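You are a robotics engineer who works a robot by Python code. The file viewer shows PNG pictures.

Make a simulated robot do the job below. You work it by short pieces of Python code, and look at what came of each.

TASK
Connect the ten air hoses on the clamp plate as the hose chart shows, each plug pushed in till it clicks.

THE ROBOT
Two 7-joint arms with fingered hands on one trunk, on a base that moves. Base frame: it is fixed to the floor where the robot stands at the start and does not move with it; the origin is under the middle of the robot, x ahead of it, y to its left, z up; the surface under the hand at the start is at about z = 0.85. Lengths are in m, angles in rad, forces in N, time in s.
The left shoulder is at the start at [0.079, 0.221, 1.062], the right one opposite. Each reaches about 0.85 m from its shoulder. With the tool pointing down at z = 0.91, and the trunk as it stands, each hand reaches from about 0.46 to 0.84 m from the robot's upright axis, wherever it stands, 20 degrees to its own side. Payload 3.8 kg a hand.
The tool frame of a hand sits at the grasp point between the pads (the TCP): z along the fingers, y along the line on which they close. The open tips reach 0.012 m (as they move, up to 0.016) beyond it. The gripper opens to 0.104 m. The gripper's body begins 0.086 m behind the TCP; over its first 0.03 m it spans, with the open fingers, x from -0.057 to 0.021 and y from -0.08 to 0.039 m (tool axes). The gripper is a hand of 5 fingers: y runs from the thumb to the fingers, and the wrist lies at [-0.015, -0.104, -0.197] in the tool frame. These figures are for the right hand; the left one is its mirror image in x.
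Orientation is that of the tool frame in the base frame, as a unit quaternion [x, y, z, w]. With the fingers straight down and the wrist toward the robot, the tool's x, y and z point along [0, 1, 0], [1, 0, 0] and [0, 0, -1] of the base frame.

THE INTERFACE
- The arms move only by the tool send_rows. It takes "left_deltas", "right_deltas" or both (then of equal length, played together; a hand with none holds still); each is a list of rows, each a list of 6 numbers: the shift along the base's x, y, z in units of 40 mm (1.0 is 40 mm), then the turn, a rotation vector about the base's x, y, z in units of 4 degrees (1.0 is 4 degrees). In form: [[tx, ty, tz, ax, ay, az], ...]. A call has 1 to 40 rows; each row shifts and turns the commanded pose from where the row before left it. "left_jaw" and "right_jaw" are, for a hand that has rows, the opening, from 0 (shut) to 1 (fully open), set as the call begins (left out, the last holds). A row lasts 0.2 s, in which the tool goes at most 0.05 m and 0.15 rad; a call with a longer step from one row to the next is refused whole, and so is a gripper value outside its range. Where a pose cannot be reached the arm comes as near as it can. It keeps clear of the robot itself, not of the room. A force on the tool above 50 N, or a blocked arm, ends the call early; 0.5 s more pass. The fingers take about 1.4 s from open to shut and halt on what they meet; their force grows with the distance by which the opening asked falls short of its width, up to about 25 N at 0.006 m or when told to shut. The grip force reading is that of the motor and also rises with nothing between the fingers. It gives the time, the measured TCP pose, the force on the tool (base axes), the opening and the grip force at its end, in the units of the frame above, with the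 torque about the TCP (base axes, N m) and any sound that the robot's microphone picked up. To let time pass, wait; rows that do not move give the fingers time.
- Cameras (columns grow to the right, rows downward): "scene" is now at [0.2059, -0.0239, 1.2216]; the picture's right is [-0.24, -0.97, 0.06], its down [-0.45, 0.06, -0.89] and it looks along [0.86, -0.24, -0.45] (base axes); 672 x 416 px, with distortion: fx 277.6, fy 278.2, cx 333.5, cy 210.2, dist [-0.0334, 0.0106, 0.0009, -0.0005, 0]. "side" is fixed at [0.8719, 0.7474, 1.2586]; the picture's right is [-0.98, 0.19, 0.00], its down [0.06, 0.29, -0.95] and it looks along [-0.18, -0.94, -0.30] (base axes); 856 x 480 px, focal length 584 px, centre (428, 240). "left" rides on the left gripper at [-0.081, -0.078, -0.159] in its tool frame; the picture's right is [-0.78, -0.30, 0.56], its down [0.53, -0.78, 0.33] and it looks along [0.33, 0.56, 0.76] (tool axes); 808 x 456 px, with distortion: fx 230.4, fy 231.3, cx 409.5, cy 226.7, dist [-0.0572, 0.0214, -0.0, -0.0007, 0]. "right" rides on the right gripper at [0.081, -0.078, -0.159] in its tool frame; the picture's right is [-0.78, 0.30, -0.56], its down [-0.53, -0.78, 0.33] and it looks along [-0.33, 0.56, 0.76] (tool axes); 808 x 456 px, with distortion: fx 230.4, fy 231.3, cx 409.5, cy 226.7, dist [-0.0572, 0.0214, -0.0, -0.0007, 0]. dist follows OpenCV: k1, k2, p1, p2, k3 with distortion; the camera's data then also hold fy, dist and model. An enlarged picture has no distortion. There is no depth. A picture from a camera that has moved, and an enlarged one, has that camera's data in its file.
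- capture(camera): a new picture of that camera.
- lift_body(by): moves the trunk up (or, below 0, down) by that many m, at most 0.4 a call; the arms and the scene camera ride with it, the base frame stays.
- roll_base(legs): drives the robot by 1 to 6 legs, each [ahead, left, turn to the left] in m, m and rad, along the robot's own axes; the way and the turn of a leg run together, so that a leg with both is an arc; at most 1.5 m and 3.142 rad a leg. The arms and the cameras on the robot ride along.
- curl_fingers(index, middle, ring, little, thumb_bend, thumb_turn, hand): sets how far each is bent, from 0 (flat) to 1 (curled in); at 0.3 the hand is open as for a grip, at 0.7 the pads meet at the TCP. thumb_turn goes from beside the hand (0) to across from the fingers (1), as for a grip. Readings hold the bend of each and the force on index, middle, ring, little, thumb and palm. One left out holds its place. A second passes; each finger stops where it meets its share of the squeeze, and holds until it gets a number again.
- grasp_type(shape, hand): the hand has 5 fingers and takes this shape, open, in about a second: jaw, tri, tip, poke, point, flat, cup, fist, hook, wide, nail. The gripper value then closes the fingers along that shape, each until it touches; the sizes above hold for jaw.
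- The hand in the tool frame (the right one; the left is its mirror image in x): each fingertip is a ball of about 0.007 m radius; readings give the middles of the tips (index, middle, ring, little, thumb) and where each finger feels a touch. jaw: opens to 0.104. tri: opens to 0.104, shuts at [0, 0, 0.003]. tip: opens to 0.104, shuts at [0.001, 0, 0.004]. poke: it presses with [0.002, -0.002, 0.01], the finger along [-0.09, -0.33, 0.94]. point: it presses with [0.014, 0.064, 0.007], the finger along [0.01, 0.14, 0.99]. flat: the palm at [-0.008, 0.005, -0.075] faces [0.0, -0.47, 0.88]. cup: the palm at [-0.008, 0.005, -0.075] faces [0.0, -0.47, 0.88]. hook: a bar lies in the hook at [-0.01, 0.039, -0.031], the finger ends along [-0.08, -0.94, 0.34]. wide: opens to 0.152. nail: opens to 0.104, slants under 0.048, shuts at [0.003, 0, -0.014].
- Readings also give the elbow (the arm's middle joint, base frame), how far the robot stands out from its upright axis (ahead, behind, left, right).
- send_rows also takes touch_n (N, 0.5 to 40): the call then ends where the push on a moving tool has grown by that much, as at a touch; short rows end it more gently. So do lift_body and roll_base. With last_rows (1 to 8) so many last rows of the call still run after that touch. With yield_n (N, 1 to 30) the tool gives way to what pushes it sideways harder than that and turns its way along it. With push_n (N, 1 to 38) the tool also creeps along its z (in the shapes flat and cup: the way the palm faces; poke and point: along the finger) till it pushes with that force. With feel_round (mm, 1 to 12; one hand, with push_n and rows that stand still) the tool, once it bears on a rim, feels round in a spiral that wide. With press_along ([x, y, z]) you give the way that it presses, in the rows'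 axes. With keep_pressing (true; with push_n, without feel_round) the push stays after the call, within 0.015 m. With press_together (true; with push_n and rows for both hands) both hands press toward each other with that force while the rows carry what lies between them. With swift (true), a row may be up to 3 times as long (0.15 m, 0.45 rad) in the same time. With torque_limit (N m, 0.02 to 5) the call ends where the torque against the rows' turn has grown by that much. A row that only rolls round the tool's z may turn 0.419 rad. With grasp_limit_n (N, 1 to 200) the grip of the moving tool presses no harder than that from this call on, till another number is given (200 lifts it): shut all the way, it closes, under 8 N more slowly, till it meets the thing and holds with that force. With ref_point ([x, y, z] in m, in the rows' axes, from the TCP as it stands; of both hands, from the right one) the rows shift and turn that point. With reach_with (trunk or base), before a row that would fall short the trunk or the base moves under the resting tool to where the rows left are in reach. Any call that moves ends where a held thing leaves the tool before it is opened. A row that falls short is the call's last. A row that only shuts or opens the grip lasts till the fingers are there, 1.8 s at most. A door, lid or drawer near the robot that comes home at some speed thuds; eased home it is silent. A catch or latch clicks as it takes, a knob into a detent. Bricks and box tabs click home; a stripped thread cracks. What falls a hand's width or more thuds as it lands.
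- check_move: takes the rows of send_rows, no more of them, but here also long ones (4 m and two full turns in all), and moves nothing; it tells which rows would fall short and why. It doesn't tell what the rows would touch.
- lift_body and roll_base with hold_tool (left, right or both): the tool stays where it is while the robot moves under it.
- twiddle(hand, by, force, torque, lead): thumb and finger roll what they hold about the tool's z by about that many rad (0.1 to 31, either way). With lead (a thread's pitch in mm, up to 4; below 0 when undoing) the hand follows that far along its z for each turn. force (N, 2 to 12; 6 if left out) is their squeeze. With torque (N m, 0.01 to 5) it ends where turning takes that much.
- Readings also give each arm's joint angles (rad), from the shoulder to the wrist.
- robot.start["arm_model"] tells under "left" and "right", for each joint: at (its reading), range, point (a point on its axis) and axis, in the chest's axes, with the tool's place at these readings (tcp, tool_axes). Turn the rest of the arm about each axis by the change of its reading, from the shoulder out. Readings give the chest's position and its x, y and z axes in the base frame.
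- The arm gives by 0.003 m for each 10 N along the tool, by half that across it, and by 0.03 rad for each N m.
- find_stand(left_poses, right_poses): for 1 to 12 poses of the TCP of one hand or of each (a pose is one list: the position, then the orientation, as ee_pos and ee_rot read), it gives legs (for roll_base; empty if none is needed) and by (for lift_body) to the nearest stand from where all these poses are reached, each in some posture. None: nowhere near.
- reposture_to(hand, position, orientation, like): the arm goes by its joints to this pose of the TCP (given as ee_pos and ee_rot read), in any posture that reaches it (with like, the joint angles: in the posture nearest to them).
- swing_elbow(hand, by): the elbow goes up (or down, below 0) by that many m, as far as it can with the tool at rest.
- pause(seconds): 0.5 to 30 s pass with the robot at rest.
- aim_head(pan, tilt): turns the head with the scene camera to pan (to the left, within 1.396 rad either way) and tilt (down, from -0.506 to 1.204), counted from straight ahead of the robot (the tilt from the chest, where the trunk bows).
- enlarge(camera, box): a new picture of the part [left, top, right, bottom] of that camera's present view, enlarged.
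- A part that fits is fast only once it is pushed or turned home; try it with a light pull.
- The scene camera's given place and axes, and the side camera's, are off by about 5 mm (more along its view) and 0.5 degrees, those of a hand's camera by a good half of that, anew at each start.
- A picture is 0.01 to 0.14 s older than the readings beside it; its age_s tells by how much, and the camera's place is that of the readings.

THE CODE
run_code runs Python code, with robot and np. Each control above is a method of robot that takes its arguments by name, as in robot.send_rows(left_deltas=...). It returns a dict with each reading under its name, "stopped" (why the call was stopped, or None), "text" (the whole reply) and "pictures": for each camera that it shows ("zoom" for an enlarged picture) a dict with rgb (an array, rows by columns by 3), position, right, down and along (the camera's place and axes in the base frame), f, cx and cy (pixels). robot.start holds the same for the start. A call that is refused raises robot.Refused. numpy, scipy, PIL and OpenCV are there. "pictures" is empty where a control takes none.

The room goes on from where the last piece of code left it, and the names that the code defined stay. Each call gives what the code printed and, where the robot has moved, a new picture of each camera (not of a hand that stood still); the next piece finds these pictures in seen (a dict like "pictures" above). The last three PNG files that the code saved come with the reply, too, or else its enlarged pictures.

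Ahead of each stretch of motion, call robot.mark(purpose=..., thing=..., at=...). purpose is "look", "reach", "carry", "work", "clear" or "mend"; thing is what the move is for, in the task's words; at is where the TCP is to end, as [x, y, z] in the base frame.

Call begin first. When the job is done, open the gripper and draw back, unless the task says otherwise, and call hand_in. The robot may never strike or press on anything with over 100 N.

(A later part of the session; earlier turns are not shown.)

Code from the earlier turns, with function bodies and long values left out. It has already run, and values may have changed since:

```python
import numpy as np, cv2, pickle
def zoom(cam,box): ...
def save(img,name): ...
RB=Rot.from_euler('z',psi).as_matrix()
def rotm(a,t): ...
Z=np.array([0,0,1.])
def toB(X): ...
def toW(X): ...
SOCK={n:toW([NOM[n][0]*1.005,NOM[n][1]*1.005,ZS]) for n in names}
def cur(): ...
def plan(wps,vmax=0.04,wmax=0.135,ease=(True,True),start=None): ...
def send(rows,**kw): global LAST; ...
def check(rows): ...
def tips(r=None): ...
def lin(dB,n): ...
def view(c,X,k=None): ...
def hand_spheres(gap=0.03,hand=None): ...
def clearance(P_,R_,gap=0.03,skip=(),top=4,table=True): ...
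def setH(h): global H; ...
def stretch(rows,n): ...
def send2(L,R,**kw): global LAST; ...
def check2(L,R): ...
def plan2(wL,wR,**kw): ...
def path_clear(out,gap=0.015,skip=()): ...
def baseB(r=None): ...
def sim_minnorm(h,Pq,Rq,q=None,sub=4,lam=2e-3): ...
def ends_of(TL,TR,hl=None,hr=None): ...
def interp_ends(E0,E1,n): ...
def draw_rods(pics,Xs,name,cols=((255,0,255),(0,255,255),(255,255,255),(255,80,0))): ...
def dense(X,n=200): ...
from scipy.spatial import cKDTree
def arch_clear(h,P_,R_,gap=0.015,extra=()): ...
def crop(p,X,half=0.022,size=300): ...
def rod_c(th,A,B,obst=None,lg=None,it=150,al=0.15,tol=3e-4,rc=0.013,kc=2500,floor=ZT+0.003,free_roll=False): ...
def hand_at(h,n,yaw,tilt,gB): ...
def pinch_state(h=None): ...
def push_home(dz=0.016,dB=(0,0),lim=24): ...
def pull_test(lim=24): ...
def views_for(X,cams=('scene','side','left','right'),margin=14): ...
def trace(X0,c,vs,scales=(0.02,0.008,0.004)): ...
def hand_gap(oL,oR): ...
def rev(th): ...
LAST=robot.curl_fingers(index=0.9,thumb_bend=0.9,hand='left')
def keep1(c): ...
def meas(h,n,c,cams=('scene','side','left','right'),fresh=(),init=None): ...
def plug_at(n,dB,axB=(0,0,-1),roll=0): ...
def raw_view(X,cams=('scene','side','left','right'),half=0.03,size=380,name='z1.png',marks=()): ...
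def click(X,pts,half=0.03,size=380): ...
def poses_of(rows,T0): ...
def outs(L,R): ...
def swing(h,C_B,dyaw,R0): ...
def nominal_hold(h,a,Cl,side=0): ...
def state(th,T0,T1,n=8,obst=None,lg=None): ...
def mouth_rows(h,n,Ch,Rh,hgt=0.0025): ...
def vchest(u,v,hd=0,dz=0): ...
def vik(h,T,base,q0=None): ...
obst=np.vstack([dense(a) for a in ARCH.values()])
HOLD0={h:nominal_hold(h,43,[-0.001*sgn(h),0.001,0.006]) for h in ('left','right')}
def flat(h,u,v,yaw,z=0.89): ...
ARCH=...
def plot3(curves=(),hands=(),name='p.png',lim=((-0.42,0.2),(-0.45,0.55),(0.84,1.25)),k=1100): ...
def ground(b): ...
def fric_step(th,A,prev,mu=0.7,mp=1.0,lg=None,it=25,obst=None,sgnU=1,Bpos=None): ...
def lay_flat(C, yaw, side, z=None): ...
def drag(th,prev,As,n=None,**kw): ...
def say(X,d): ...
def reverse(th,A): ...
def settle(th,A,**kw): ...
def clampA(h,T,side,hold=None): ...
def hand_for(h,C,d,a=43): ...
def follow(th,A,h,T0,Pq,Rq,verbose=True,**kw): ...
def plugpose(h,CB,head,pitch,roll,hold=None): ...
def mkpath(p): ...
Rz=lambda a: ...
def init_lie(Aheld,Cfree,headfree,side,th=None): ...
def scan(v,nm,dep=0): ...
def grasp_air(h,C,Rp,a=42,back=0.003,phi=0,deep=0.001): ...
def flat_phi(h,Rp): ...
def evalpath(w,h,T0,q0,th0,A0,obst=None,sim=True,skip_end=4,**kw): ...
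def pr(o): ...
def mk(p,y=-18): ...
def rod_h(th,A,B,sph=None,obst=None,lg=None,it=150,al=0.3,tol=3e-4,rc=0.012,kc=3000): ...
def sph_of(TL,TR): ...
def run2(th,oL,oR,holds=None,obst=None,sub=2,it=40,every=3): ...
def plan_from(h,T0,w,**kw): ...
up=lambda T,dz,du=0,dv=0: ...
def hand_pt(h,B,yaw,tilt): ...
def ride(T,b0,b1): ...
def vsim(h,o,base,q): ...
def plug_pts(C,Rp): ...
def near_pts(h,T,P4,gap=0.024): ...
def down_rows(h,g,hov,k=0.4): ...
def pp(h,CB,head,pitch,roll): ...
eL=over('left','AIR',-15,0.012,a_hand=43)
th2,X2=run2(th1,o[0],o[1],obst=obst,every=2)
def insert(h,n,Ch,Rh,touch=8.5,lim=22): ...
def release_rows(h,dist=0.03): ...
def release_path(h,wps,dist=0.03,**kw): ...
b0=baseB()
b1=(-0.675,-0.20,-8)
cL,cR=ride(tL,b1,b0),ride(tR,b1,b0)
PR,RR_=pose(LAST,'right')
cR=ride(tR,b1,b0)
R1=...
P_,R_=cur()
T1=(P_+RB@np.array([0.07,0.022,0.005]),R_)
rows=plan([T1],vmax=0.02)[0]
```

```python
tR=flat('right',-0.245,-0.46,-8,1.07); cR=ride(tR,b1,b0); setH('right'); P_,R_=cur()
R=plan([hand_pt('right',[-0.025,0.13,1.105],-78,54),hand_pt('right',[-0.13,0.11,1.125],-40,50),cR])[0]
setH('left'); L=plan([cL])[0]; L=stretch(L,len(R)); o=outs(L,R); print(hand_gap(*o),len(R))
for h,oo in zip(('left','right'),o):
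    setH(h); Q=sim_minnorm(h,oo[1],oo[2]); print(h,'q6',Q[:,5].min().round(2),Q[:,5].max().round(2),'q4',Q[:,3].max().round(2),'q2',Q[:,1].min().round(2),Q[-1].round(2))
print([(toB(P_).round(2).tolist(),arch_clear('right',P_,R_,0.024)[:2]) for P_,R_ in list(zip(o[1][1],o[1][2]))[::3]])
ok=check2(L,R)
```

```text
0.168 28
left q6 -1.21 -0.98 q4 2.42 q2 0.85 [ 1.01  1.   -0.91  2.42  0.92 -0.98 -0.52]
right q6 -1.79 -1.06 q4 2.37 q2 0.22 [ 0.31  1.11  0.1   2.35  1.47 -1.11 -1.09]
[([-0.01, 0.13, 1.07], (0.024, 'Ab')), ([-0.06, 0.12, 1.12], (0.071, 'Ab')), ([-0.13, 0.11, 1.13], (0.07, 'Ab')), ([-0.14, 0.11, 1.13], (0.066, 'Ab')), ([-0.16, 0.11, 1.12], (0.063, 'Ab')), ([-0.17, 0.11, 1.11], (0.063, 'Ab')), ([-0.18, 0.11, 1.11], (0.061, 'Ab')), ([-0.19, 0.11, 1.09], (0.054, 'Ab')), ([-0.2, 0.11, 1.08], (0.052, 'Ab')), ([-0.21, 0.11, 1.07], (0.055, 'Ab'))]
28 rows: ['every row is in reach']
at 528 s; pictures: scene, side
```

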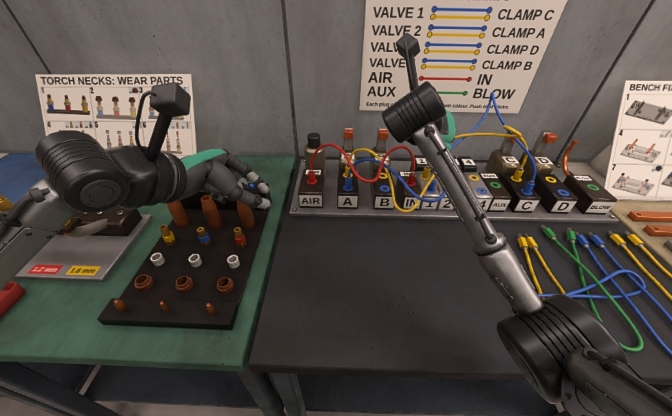

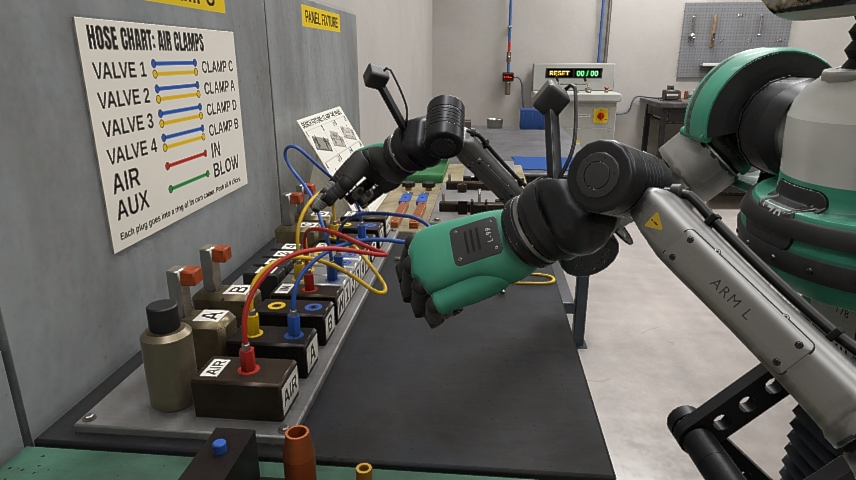

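```python
robot.mark(purpose='clear',thing='red hose at IN',at=[float(x) for x in cR[0]])
send2(L,R,left_jaw=0.22,right_jaw=0.22)
def seat_view(ns,name='z1.png',cams=('scene','side'),half=0.026,size=260):
    rows_=[]
    for c in cams:
        t=[]
        for n in ns:
            X=SOCK[n]+Z*0.012; z=view(c,X); im=np.ascontiguousarray(crop(z,X,half,size)) if z is not None else np.zeros((size,size,3),np.uint8)
            cv2.putText(im,n,(4,16),0,0.55,(255,255,255),1); t.append(im)
        rows_.append(np.hstack(t))
    save(np.vstack(rows_),name)
seat_view(['AIR','Ab','IN','1b','2b'])
```

```text
t 533.7 stop: None []
   L [-0.2411  0.3661  1.0244] F [-0.5 -0.3  0.2] gap 0.0229 ff [0.1, 0.1, 0.1, 0.1, 0.0, 0.1] q [ 1.01  0.99 -0.9   2.42  0.92 -0.99 -0.52] elb [-0.53  0.74  1.07]
   R [-0.207   0.1071  1.0739] F [-1.   0.2  0.8] gap 0.0234 ff [0.0, 0.1, 0.0, 0.0, 0.1, 0.1] q [ 0.34  1.09  0.09  2.34  1.47 -1.14 -1.09] elb [-0.54 -0.2   1.05]
at 534 s; pictures: scene, right, left, side, z1.png
```

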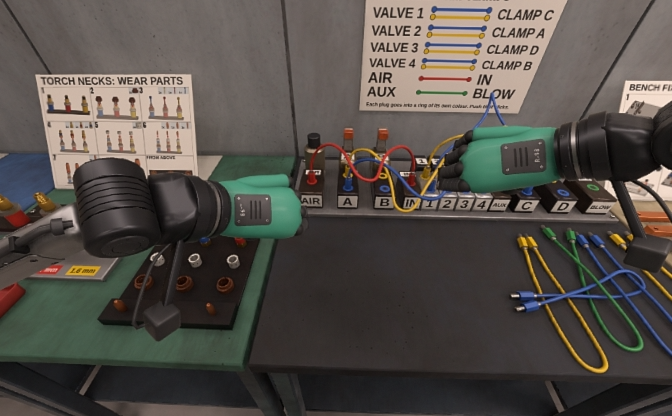

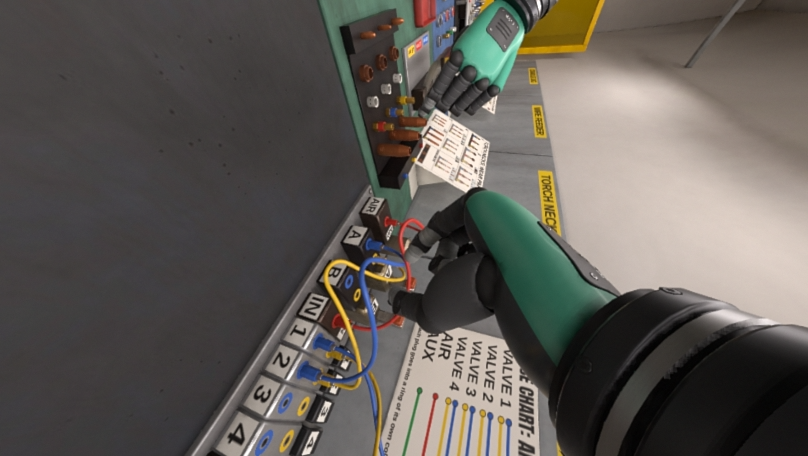

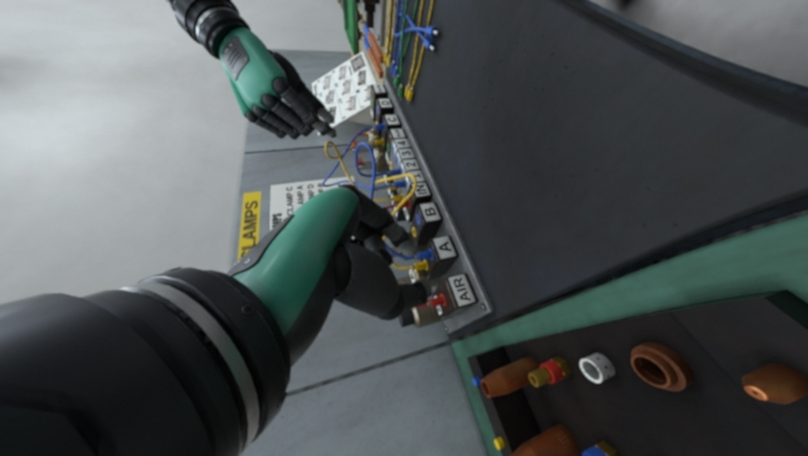

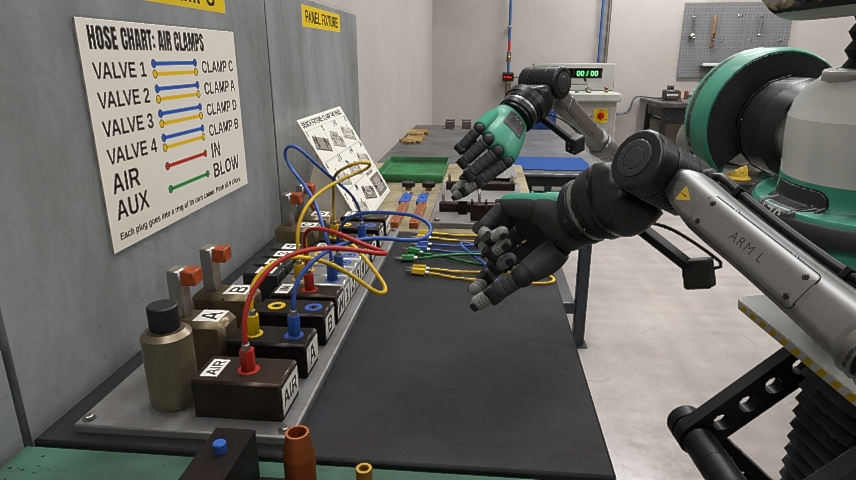

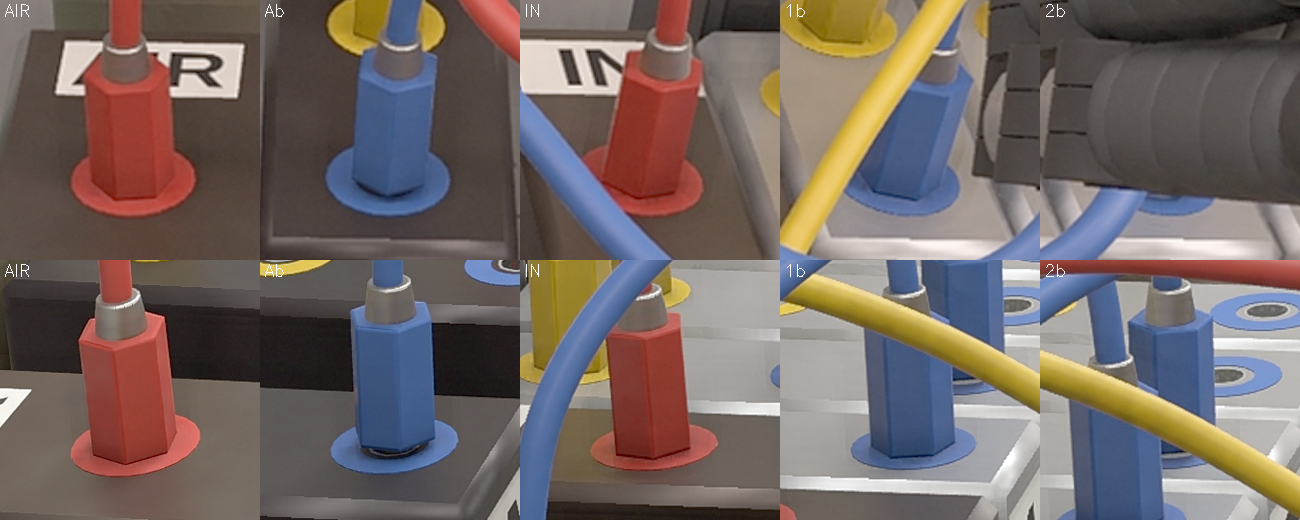

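```python
TLs=hand_at('left','AIR',-15,43,[0,0,0.0165]); TRs=hand_at('right','IN',-108,43,[0,0,0.0165])
th=th2
for A,B in interp_ends(ends_of(eL,hand_pt('right',[-0.025,0.12,1.075],-80,44),HOLD0['left'],HOLD0['right']),ends_of(TLs,TRs,HOLD0['left'],HOLD0['right']),8): th,Xr,info=rod_c(th,A,B,it=80,al=0.35,obst=obst)
vs=views_for(Xr); Xr2=trace(Xr,'r',vs)
vb=views_for(ARCH['Ab']); Xb=trace(ARCH['Ab'],'b',vb,scales=(0.04,0.02,0.008,0.004))
print(toB(Xr2)[::4].round(3)); print(toB(Xb)[::4].round(3))
draw_rods(vs,[Xr2,Xb,ARCH['Ay']],'a.png')
```

```text
[[ 0.026  0.352  0.938]
 [ 0.025  0.346  0.98 ]
 [ 0.     0.329  1.012]
 [-0.035  0.298  1.028]
 [-0.072  0.267  1.033]
 [-0.113  0.248  1.025]
 [-0.107  0.211  1.012]
 [-0.063  0.196  1.024]
 [-0.022  0.174  1.029]
 [ 0.009  0.139  1.017]
 [ 0.027  0.113  0.984]
 [ 0.025  0.105  0.938]]
[[-0.     0.262  0.937]
 [-0.007  0.25   0.981]
 [-0.03   0.218  1.007]
 [-0.071  0.189  1.019]
 [-0.112  0.165  1.016]
 [-0.157  0.158  1.021]
 [-0.154  0.12   1.035]
 [-0.108  0.104  1.035]
 [-0.066  0.083  1.025]
 [-0.023  0.067  1.012]
 [-0.005  0.034  0.983]
 [ 0.     0.021  0.937]]
at 534 s; pictures: a.png
```

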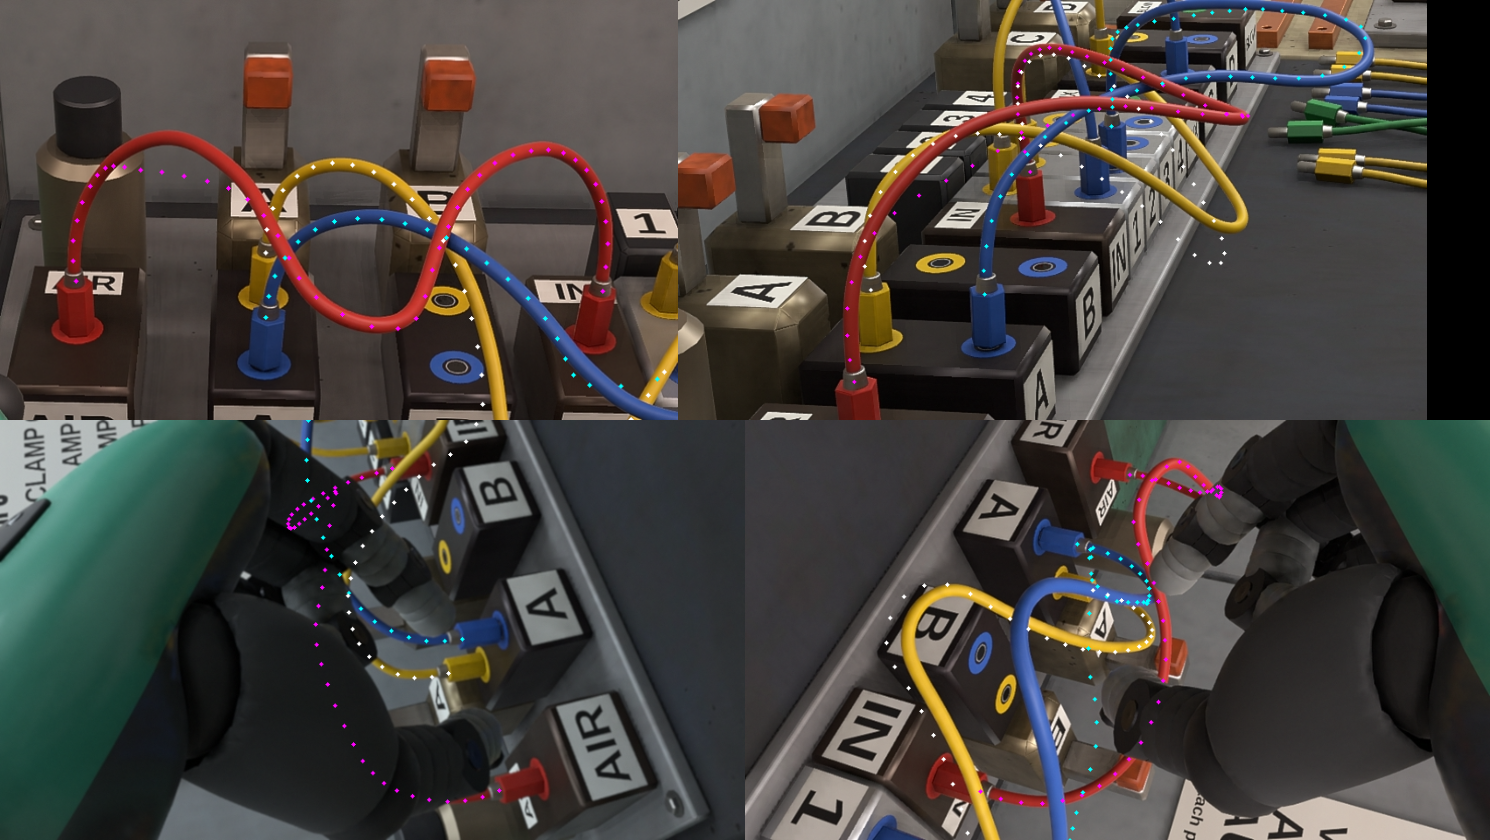

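```python
X0=Xr2.copy(); w=np.exp(-((np.arange(len(X0))-8)/4.)**2); X0+=np.outer(w,RB@np.array([0.008,0,0.018]))
vs=views_for(X0,cams=('scene','side')); Xr3=trace(X0,'r',vs,scales=(0.008,0.004))
vb=views_for(ARCH['Ab'],cams=('scene','side')); Xb=trace(Xb,'b',vb,scales=(0.02,0.008,0.004))
vy=views_for(ARCH['Ay'],cams=('scene','side')); Xy=trace(ARCH['Ay'],'y',vy,scales=(0.02,0.008,0.004))
ARCH['IN']=Xr3; ARCH['Ab']=Xb; ARCH['Ay']=Xy
draw_rods(views_for(np.vstack([Xr3,Xb,Xy]),cams=('scene','side')),[Xr3,Xb,Xy],'a.png')
def arch_all(h,T,gap=0.015,skip_own=None):
    S,N=hand_spheres(gap,h); X=T[0]+S[:,:3]@T[1].T; out={}
    for k,A in ARCH.items():
        A2=A[3:-3]; d=cKDTree(dense(A2)).query(X)[0]-S[:,3]-0.003; i=np.argmin(d)
        if d[i]<0.02: out[k]=(round(float(d[i]),3),N[i])
    return out
b=tuple(baseB())
setH('left')
for yaw in (-20,-30,-45,-60,-75,-90):
    for tilt in (44,54):
        T=hand_at('left','Ab',yaw,tilt,[0,0,0.018]); q,e,mg,el=vik('left',T,b,np.array([1.03,0.27,-0.69,1.14,0.81,-0.85,0.9])); print('Ab',yaw,tilt,clearance(*T,0.024,skip=('Ab',),top=1,table=False),arch_all('left',T),q.round(2))
setH('right')
for yaw in (0,-15,-30,-45,-60):
    for tilt in (44,54):
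        T=hand_at('right','2b',yaw,tilt,[0,0,0.018]); q,e,mg,el=vik('right',T,b,np.array([1.03,0.27,-0.69,1.14,0.81,-0.85,0.9])); print('2b',yaw,tilt,clearance(*T,0.024,skip=('2b',),top=1,table=False),arch_all('right',T),q.round(2),round(e,4))
```

```text
Ab -20 44 [(0.0101, 'A', 'idxT')] {'IN': (-0.003, 'idxE')} [ 1.09  0.23 -0.98  1.26  0.54 -0.84  1.42]
Ab -20 54 [(-0.0003, 'AIR', 'lit2')] {'IN': (-0.003, 'idxE')} [ 0.98  0.25 -0.89  1.29  0.54 -0.68  1.42]
Ab -30 44 [(0.0101, 'A', 'idxT')] {'IN': (0.001, 'idxE')} [ 1.05  0.18 -0.96  1.31  0.3  -0.96  1.66]
Ab -30 54 [(-0.0003, 'AIR', 'lit2')] {'IN': (0.007, 'idxE')} [ 0.91  0.19 -0.85  1.36  0.22 -0.8   1.7 ]
Ab -45 44 [(0.0101, 'A', 'idxT')] {'Ab': (0.019, 'th1'), 'IN': (0.006, 'wristT')} [ 1.02  0.08 -0.95  1.3   0.03 -1.17  1.93]
Ab -45 54 [(0.0051, 'AIR', 'lit2')] {} [ 0.87  0.08 -0.85  1.37 -0.13 -1.02  2.  ]
Ab -60 44 [(0.0101, 'A', 'idxT')] {'Ab': (0.018, 'th1'), 'IN': (-0.018, 'wristT')} [ 1.04 -0.06 -0.97  1.18 -0.15 -1.36  2.15]
Ab -60 54 [(0.0102, 'A', 'idxT')] {'IN': (0.003, 'wristT')} [ 0.9  -0.05 -0.89  1.27 -0.35 -1.23  2.24]
Ab -75 44 [(0.0101, 'A', 'idxT')] {'Ab': (0.017, 'th1'), 'IN': (-0.035, 'wristT')} [ 1.12 -0.22 -0.99  0.94 -0.23 -1.52  2.37]
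Ab -75 54 [(0.0102, 'A', 'idxT')] {'IN': (-0.014, 'wristT')} [ 0.98 -0.2  -0.93  1.05 -0.47 -1.43  2.46]
Ab -90 44 [(0.0101, 'A', 'idxT')] {'Ab': (-0.009, 'wrist0'), 'IN': (-0.025, 'wristT')} [ 1.34 -0.4  -1.13  0.42 -0.05 -1.54  2.63]
Ab -90 54 [(0.0102, 'A', 'idxT')] {'Ab': (-0.024, 'wristE'), 'IN': (-0.015, 'wristT')} [ 1.17 -0.4  -1.01  0.61 -0.39 -1.54  2.72]
2b 0 44 [(0.0101, 'valves', 'idxT')] {'1y': (0.005, 'wristT')} [ 0.86  0.74 -0.38  1.11  1.48 -1.03  0.16] 0.0
2b 0 54 [(-0.0003, 'valves', 'lit2')] {'1y': (0.017, 'camE')} [ 0.83  0.66 -0.24  1.01  1.57 -1.07  0.06] 0.0
2b -15 44 [(0.0101, 'valves', 'idxT')] {'1y': (0.015, 'palm0')} [ 0.72  0.85 -0.42  1.38  1.24 -0.82  0.65] 0.0
2b -15 54 [(-0.0003, 'valves', 'lit2')] {} [ 0.63  0.78 -0.27  1.34  1.39 -0.78  0.5 ] 0.0
2b -30 44 [(0.0101, 'valves', 'idxT')] {} [ 0.63  0.86 -0.41  1.57  0.81 -0.82  1.19] 0.0
2b -30 54 [(-0.0003, 'valves', 'lit2')] {} [ 0.52  0.84 -0.31  1.56  0.91 -0.65  1.14] 0.0
2b -45 44 [(0.0101, 'valves', 'idxT')] {'Ab': (0.02, 'th1')} [ 0.56  0.73 -0.32  1.68  0.39 -1.01  1.53] 0.0
2b -45 54 [(0.0039, 'valves', 'lit2')] {} [ 0.42  0.64 -0.17  1.7   0.37 -0.84  1.52] 0.0
2b -60 44 [(0.0093, 'plug1b', 'thT')] {'Ab': (0.016, 'th1')} [ 0.55  0.53 -0.27  1.71  0.04 -1.23  1.71] 0.0
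2b -60 54 [(0.0094, 'plug1b', 'thT')] {'Ab': (0.02, 'th1')} [ 0.42  0.44 -0.14  1.76 -0.05 -1.03  1.74] 0.0
at 534 s; pictures: a.png
```

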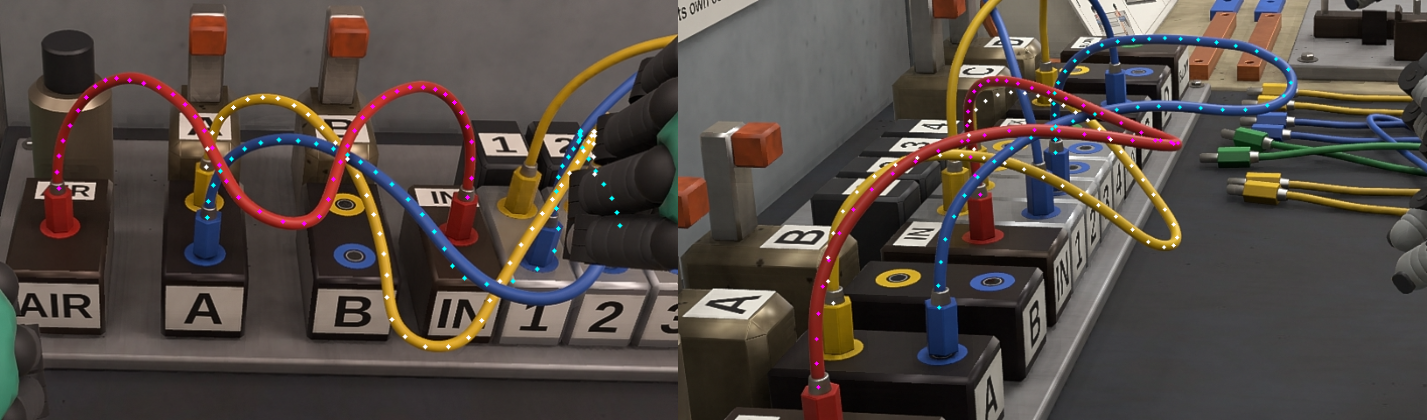

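```python
X0=Xb.copy(); w=np.exp(-((np.arange(len(X0))-28)/10.)**2); X0+=np.outer(w,RB@np.array([0.0,-0.035,0.0]))
Xb=trace(X0,'b',views_for(X0,cams=('scene','side','right')),scales=(0.01,0.005)); ARCH['Ab']=Xb; print(toB(Xb)[::4].round(3))
draw_rods(views_for(Xb,cams=('scene','side','right','left')),[Xb],'a.png')
fL=hand_at('left','Ab',-42,48,[0,0,0.0195]); fR=hand_at('right','2b',-20,46,[0,0,0.0195])
def back_h(T,d,dz):
    v=-T[1][:,2].copy(); v[2]=0; v/=np.linalg.norm(v); return (T[0]+v*d+Z*dz,T[1])
pL=back_h(fL,0.03,0.008); pR=back_h(fR,0.03,0.008)
wl=[(toW([-0.14,0.37,0.975]),fL[1]),back_h(fL,0.07,0.018),pL]
wr=[(toW([-0.225,-0.01,1.04]),None),(toW([-0.13,-0.06,0.97]),fR[1]),back_h(fR,0.065,0.016),pR]
L,R,out=plan2(wl,wr); o=outs(L,R); path_clear(o,gap=0.024); print(hand_gap(*o))
for h,oo in zip(('left','right'),o):
    setH(h); Q=sim_minnorm(h,oo[1],oo[2]); print(h,'q6',Q[:,5].min().round(2),Q[:,5].max().round(2),'q4',Q[:,3].max().round(2),'q2',Q[:,1].min().round(2),Q[-1].round(2))
    print([(i,arch_all(h,T,0.024)) for i,T in enumerate(zip(oo[1],oo[2])) if arch_all(h,T,0.024)])
ok=check2(L,R)
```

```text
[[ 0.     0.262  0.937]
 [-0.007  0.249  0.982]
 [-0.031  0.217  1.008]
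 [-0.071  0.19   1.02 ]
 [-0.112  0.166  1.017]
 [-0.154  0.143  1.01 ]
 [-0.159  0.1    1.022]
 [-0.116  0.084  1.03 ]
 [-0.068  0.075  1.028]
 [-0.025  0.071  1.011]
 [-0.007  0.048  0.975]
 [ 0.     0.018  0.937]]
left [(0.0192, 'plugAb', 'idxT')]
right [(0.0176, 'plug2b', 'thT')]
0.175
left q6 -1.35 -0.93 q4 2.41 q2 -0.04 [ 0.71 -0.04 -0.56  1.5  -0.17 -1.11  1.57]
[]
right q6 -1.23 -1.01 q4 2.34 q2 0.65 [ 0.56  0.65 -0.01  1.47  1.   -1.01  0.62]
[(22, {'1b': (0.017, 'idxE')}), (23, {'1y': (0.018, 'palm0')}), (24, {'1y': (0.015, 'palm0')})]
25 rows: ['every row is in reach']
at 534 s; pictures: scene, side, a.png
```

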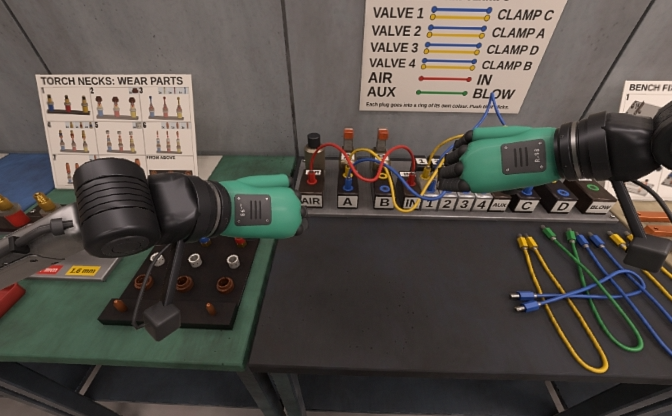

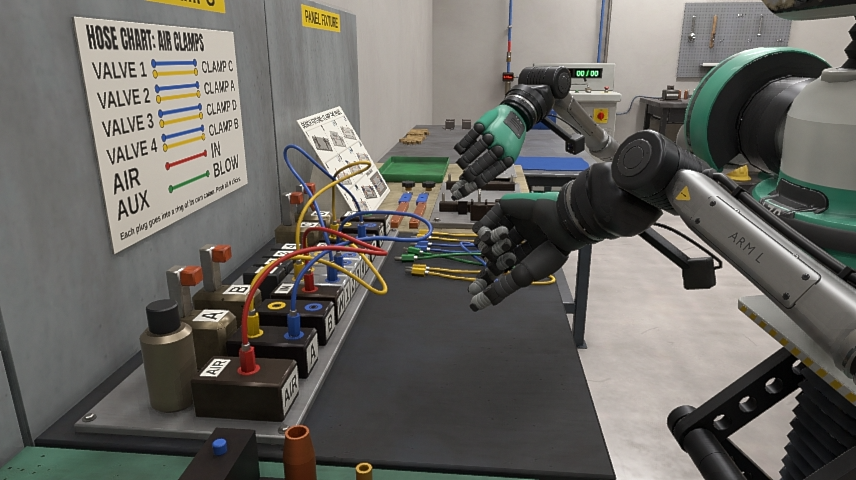

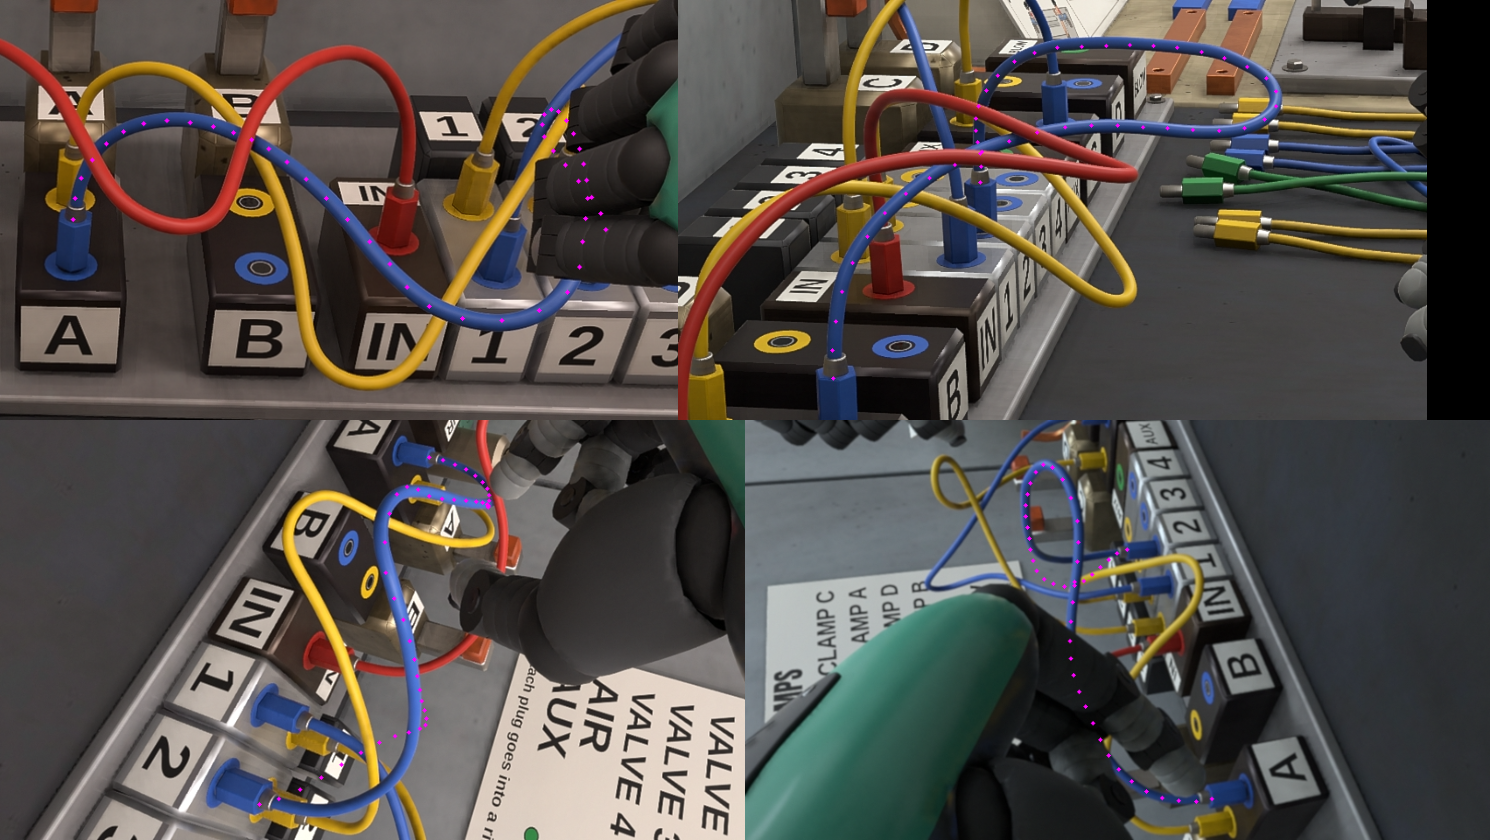

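```python
w=np.exp(-((np.arange(len(Xb))-37)/4.5)**2); w[-1]=0; ARCH['Ab']=Xb+np.outer(w,RB@np.array([0,-0.033,0.003]))
print([(i,arch_all('right',T,0.024)) for i,T in enumerate(zip(o[1][1],o[1][2])) if arch_all('right',T,0.024)])
robot.mark(purpose='mend',thing='blue plugs at valve 2 and clamp A, lifted by the tug',at=[float(x) for x in fR[0]])
send2(L+[[0]*6],R+[[0]*6],left_jaw=0.26,right_jaw=0.26)
for h,T in (('left',pL),('right',pR)):
    setH(h); print(h,'err',toB(cur()[0])-toB(T[0]),toB(tips()).round(4).tolist())
seat_view(['Ab','2b','2y','1b'],cams=('scene','side','left','right'),half=0.035,size=260)
```

```text
[(22, {'1b': (0.017, 'idxE')}), (23, {'1y': (0.018, 'palm0')}), (24, {'1y': (0.015, 'palm0')})]
t 539.1 stop: None []
   L [-0.0217  0.2876  0.9401] F [ 0.7 -0.4  0.7] gap 0.0251 ff [0.1, 0.1, 0.0, 0.0, 0.0, 0.2] q [ 0.86  0.15 -0.8   1.5  -0.   -1.13  1.81] elb [-0.45  0.54  0.97]
   R [-0.0134 -0.0087  0.9398] F [-0.2  0.1  0.9] gap 0.0268 ff [0.0, 0.0, 0.0, 0.0, 0.0, 0.1] q [ 0.54  0.62  0.02  1.48  0.98 -1.03  0.6 ] elb [-0.48 -0.11  0.97]
left err [ 0.0002  0.0013 -0.0003] [[-0.0051, 0.2988, 0.9383], [-0.0369, 0.271, 0.9378]]
right err [-0.0022  0.0011 -0.0007] [[0.0059, -0.0131, 0.9374], [-0.0338, 0.0008, 0.9382]]
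at 539 s; pictures: scene, right, left, side, z1.png
```

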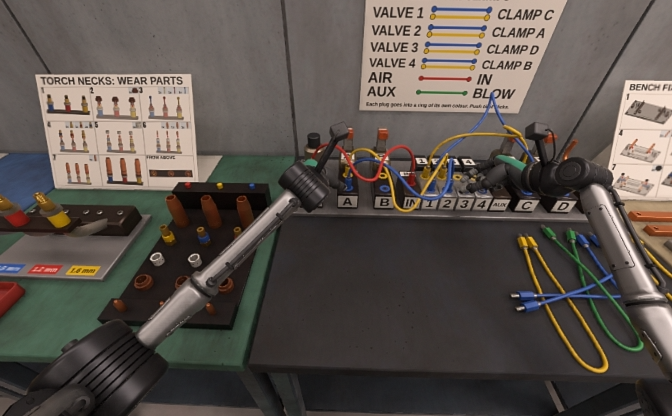

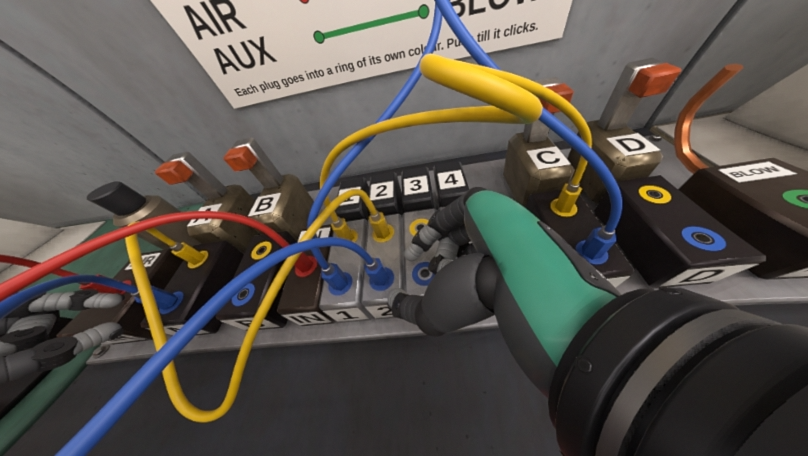

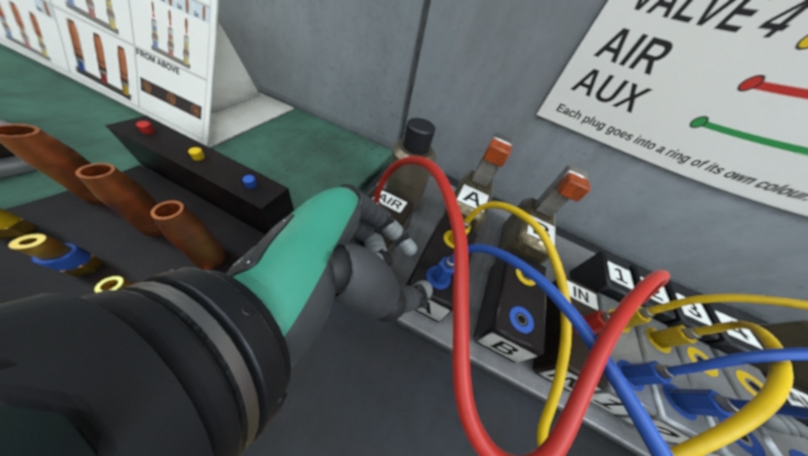

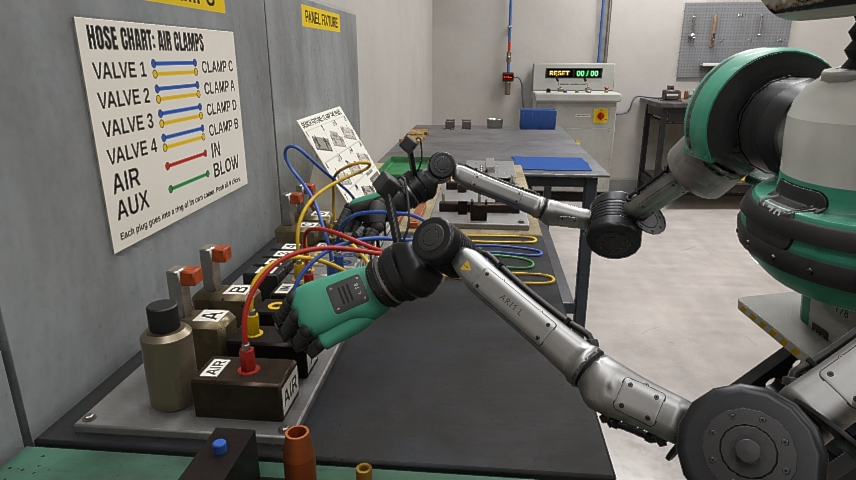

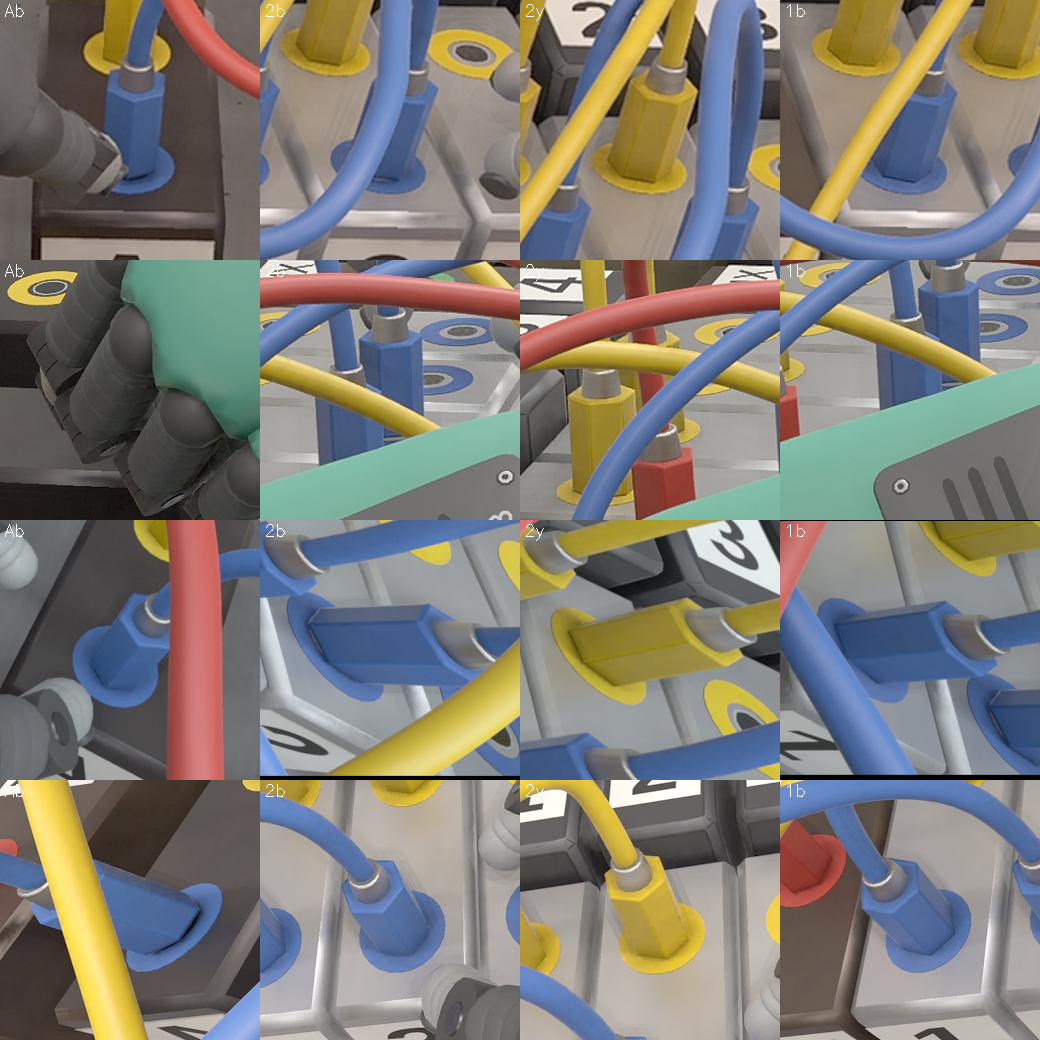

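```python
def fine_rows(h,g,prev,k=0.4,vmax=0.012):
    setH(h); Pc,Rc=cur(); err=Pc-prev[0]; return plan([g],vmax=vmax,start=(Pc-k*err,Rc))[0]
L=fine_rows('left',fL,pL); R=fine_rows('right',fR,pR)
send2(L+[[0]*6],R+[[0]*6],left_jaw=0.26,right_jaw=0.26)
ee={}
for h,T,n in (('left',fL,'Ab'),('right',fR,'2b')):
    setH(h); ee[h]=(tips().mean(0)-SOCK[n])@RB; print(h,'mid of tips from socket',ee[h].round(4))
if not LAST['stopped'] and max(np.abs(e[:2]).max() for e in ee.values())<0.003:
    send2(lin([-ee['left'][0],-ee['left'][1],0],1)+[[0]*6]*6,lin([-ee['right'][0],-ee['right'][1],0],1)+[[0]*6]*6,left_jaw=0.0,right_jaw=0.0,grasp_limit_n=22)
    for h in ('left','right'): pinch_state(h)
seat_view(['Ab','2b'],cams=('scene','left','right'),half=0.035,size=280)
```

```text
t 540.5 stop: None []
   L [-0.0019  0.265   0.932 ] F [ 0.6 -0.5  0.3] gap 0.0251 ff [0.0, 0.1, 0.1, 0.1, 0.0, 0.0] q [ 0.9   0.06 -0.82  1.35 -0.04 -1.08  1.83] elb [-0.44  0.51  0.98]
   R [0.0003 0.0175 0.9319] F [ 0.2 -0.2 -0.4] gap 0.0268 ff [0.0, 0.0, 0.1, 0.0, 0.0, 0.1] q [ 0.59  0.57 -0.03  1.44  0.92 -1.    0.63] elb [-0.47 -0.09  0.97]
left mid of tips from socket [-0.0011  0.0002  0.0192]
right mid of tips from socket [-0.0002 -0.0009  0.0191]
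t 542.4 stop: None []
   L [-0.0012  0.2641  0.9329] F [ 1.  -0.4  0.6] gap 0.0076 ff [14.3, 0.0, 0.1, 0.1, 13.3, 0.0] q [ 0.91  0.06 -0.82  1.34 -0.04 -1.07  1.83] elb [-0.43  0.51  0.99]
   R [-0.0006  0.0192  0.9323] F [-0.1  0.5  0. ] gap 0.0075 ff [19.7, 0.1, 0.0, 0.0, 20.3, 0.0] q [ 0.59  0.57 -0.03  1.45  0.92 -1.    0.64] elb [-0.47 -0.09  0.97]
   left pinch: tips dx -0.0052 dy 0.0233 dz 0.0010 force 14.3 13.3
   right pinch: tips dx 0.0016 dy 0.0241 dz 0.0002 force 19.7 20.3
at 542 s; pictures: scene, right, left, side, z1.png
```

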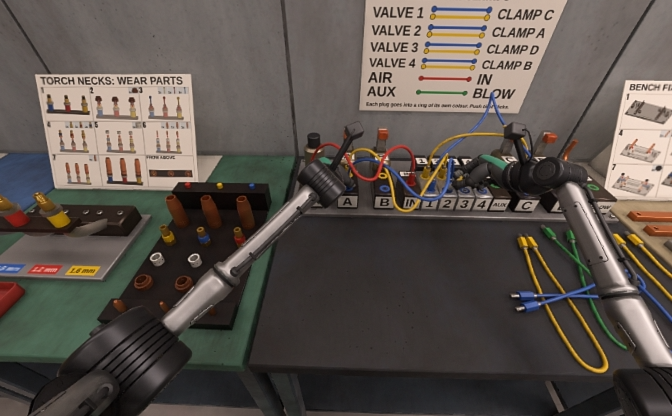

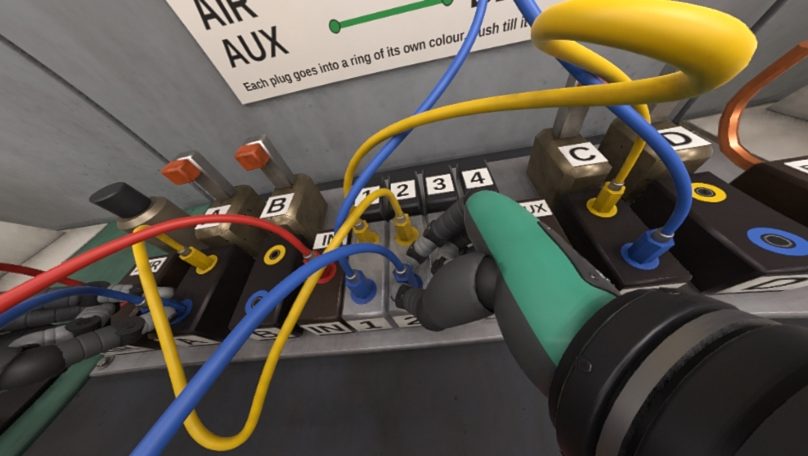

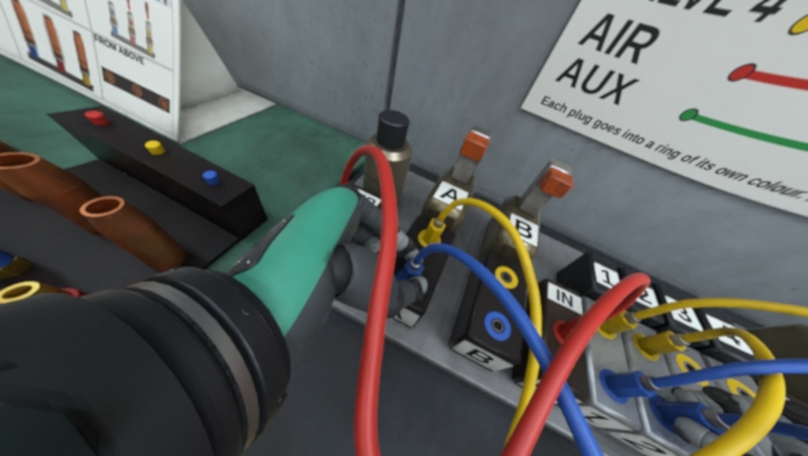

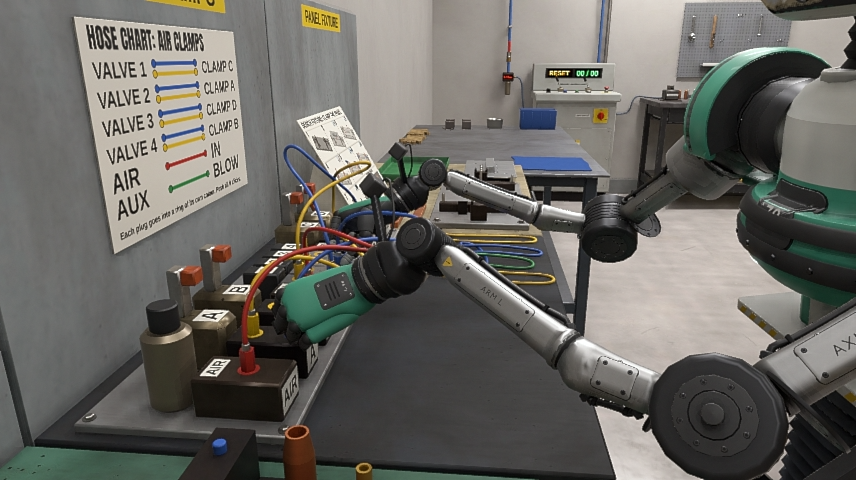

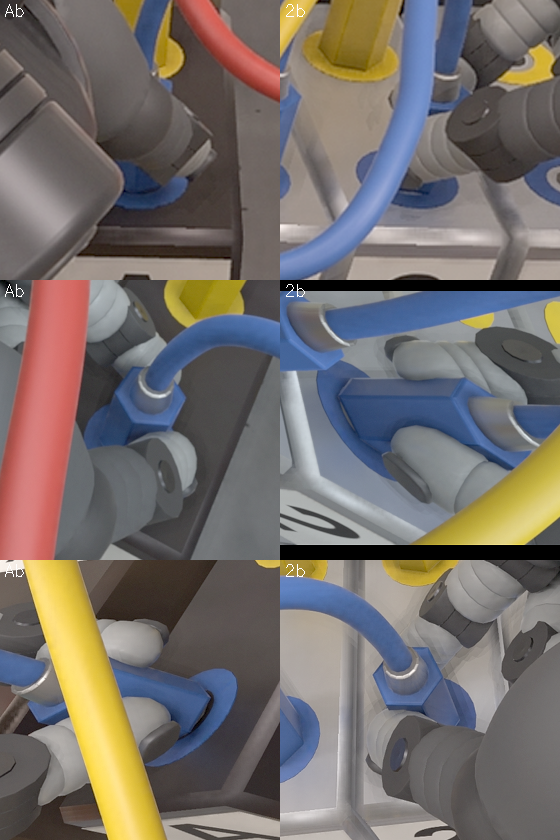

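```python
for h in ('right','left'):
    setH(h); ok=push_home(dz=0.013,lim=22); print(h,'snap',ok)
    if ok: pull_test(lim=22)
seat_view(['Ab','2b'],cams=('scene','left','right'),half=0.035,size=280)
```

```text
t 544.3 stop: None | tcpB [0.0011 0.0181 0.9273] F [ 0.3 -0.6 12.6] gap 0.0078 ff [23.7, 0.1, 0.0, 0.0, 22.9, 0.1] q [ 0.58  0.56 -0.03  1.44  0.92 -0.98  0.62] []
   right pinch: tips dx -0.0010 dy 0.0240 dz 0.0012 force 23.7 22.9
right snap False
t 546.3 stop: None | tcpB [0.0009 0.2652 0.9278] F [3.6 2.5 9.4] gap 0.0067 ff [24.3, 0.1, 0.0, 0.1, 20.8, 0.0] q [ 0.9   0.05 -0.82  1.32 -0.06 -1.04  1.84] []
   left pinch: tips dx 0.0032 dy 0.0217 dz 0.0025 force 24.3 20.8
left snap False
at 546 s; pictures: scene, right, left, side, z1.png
```

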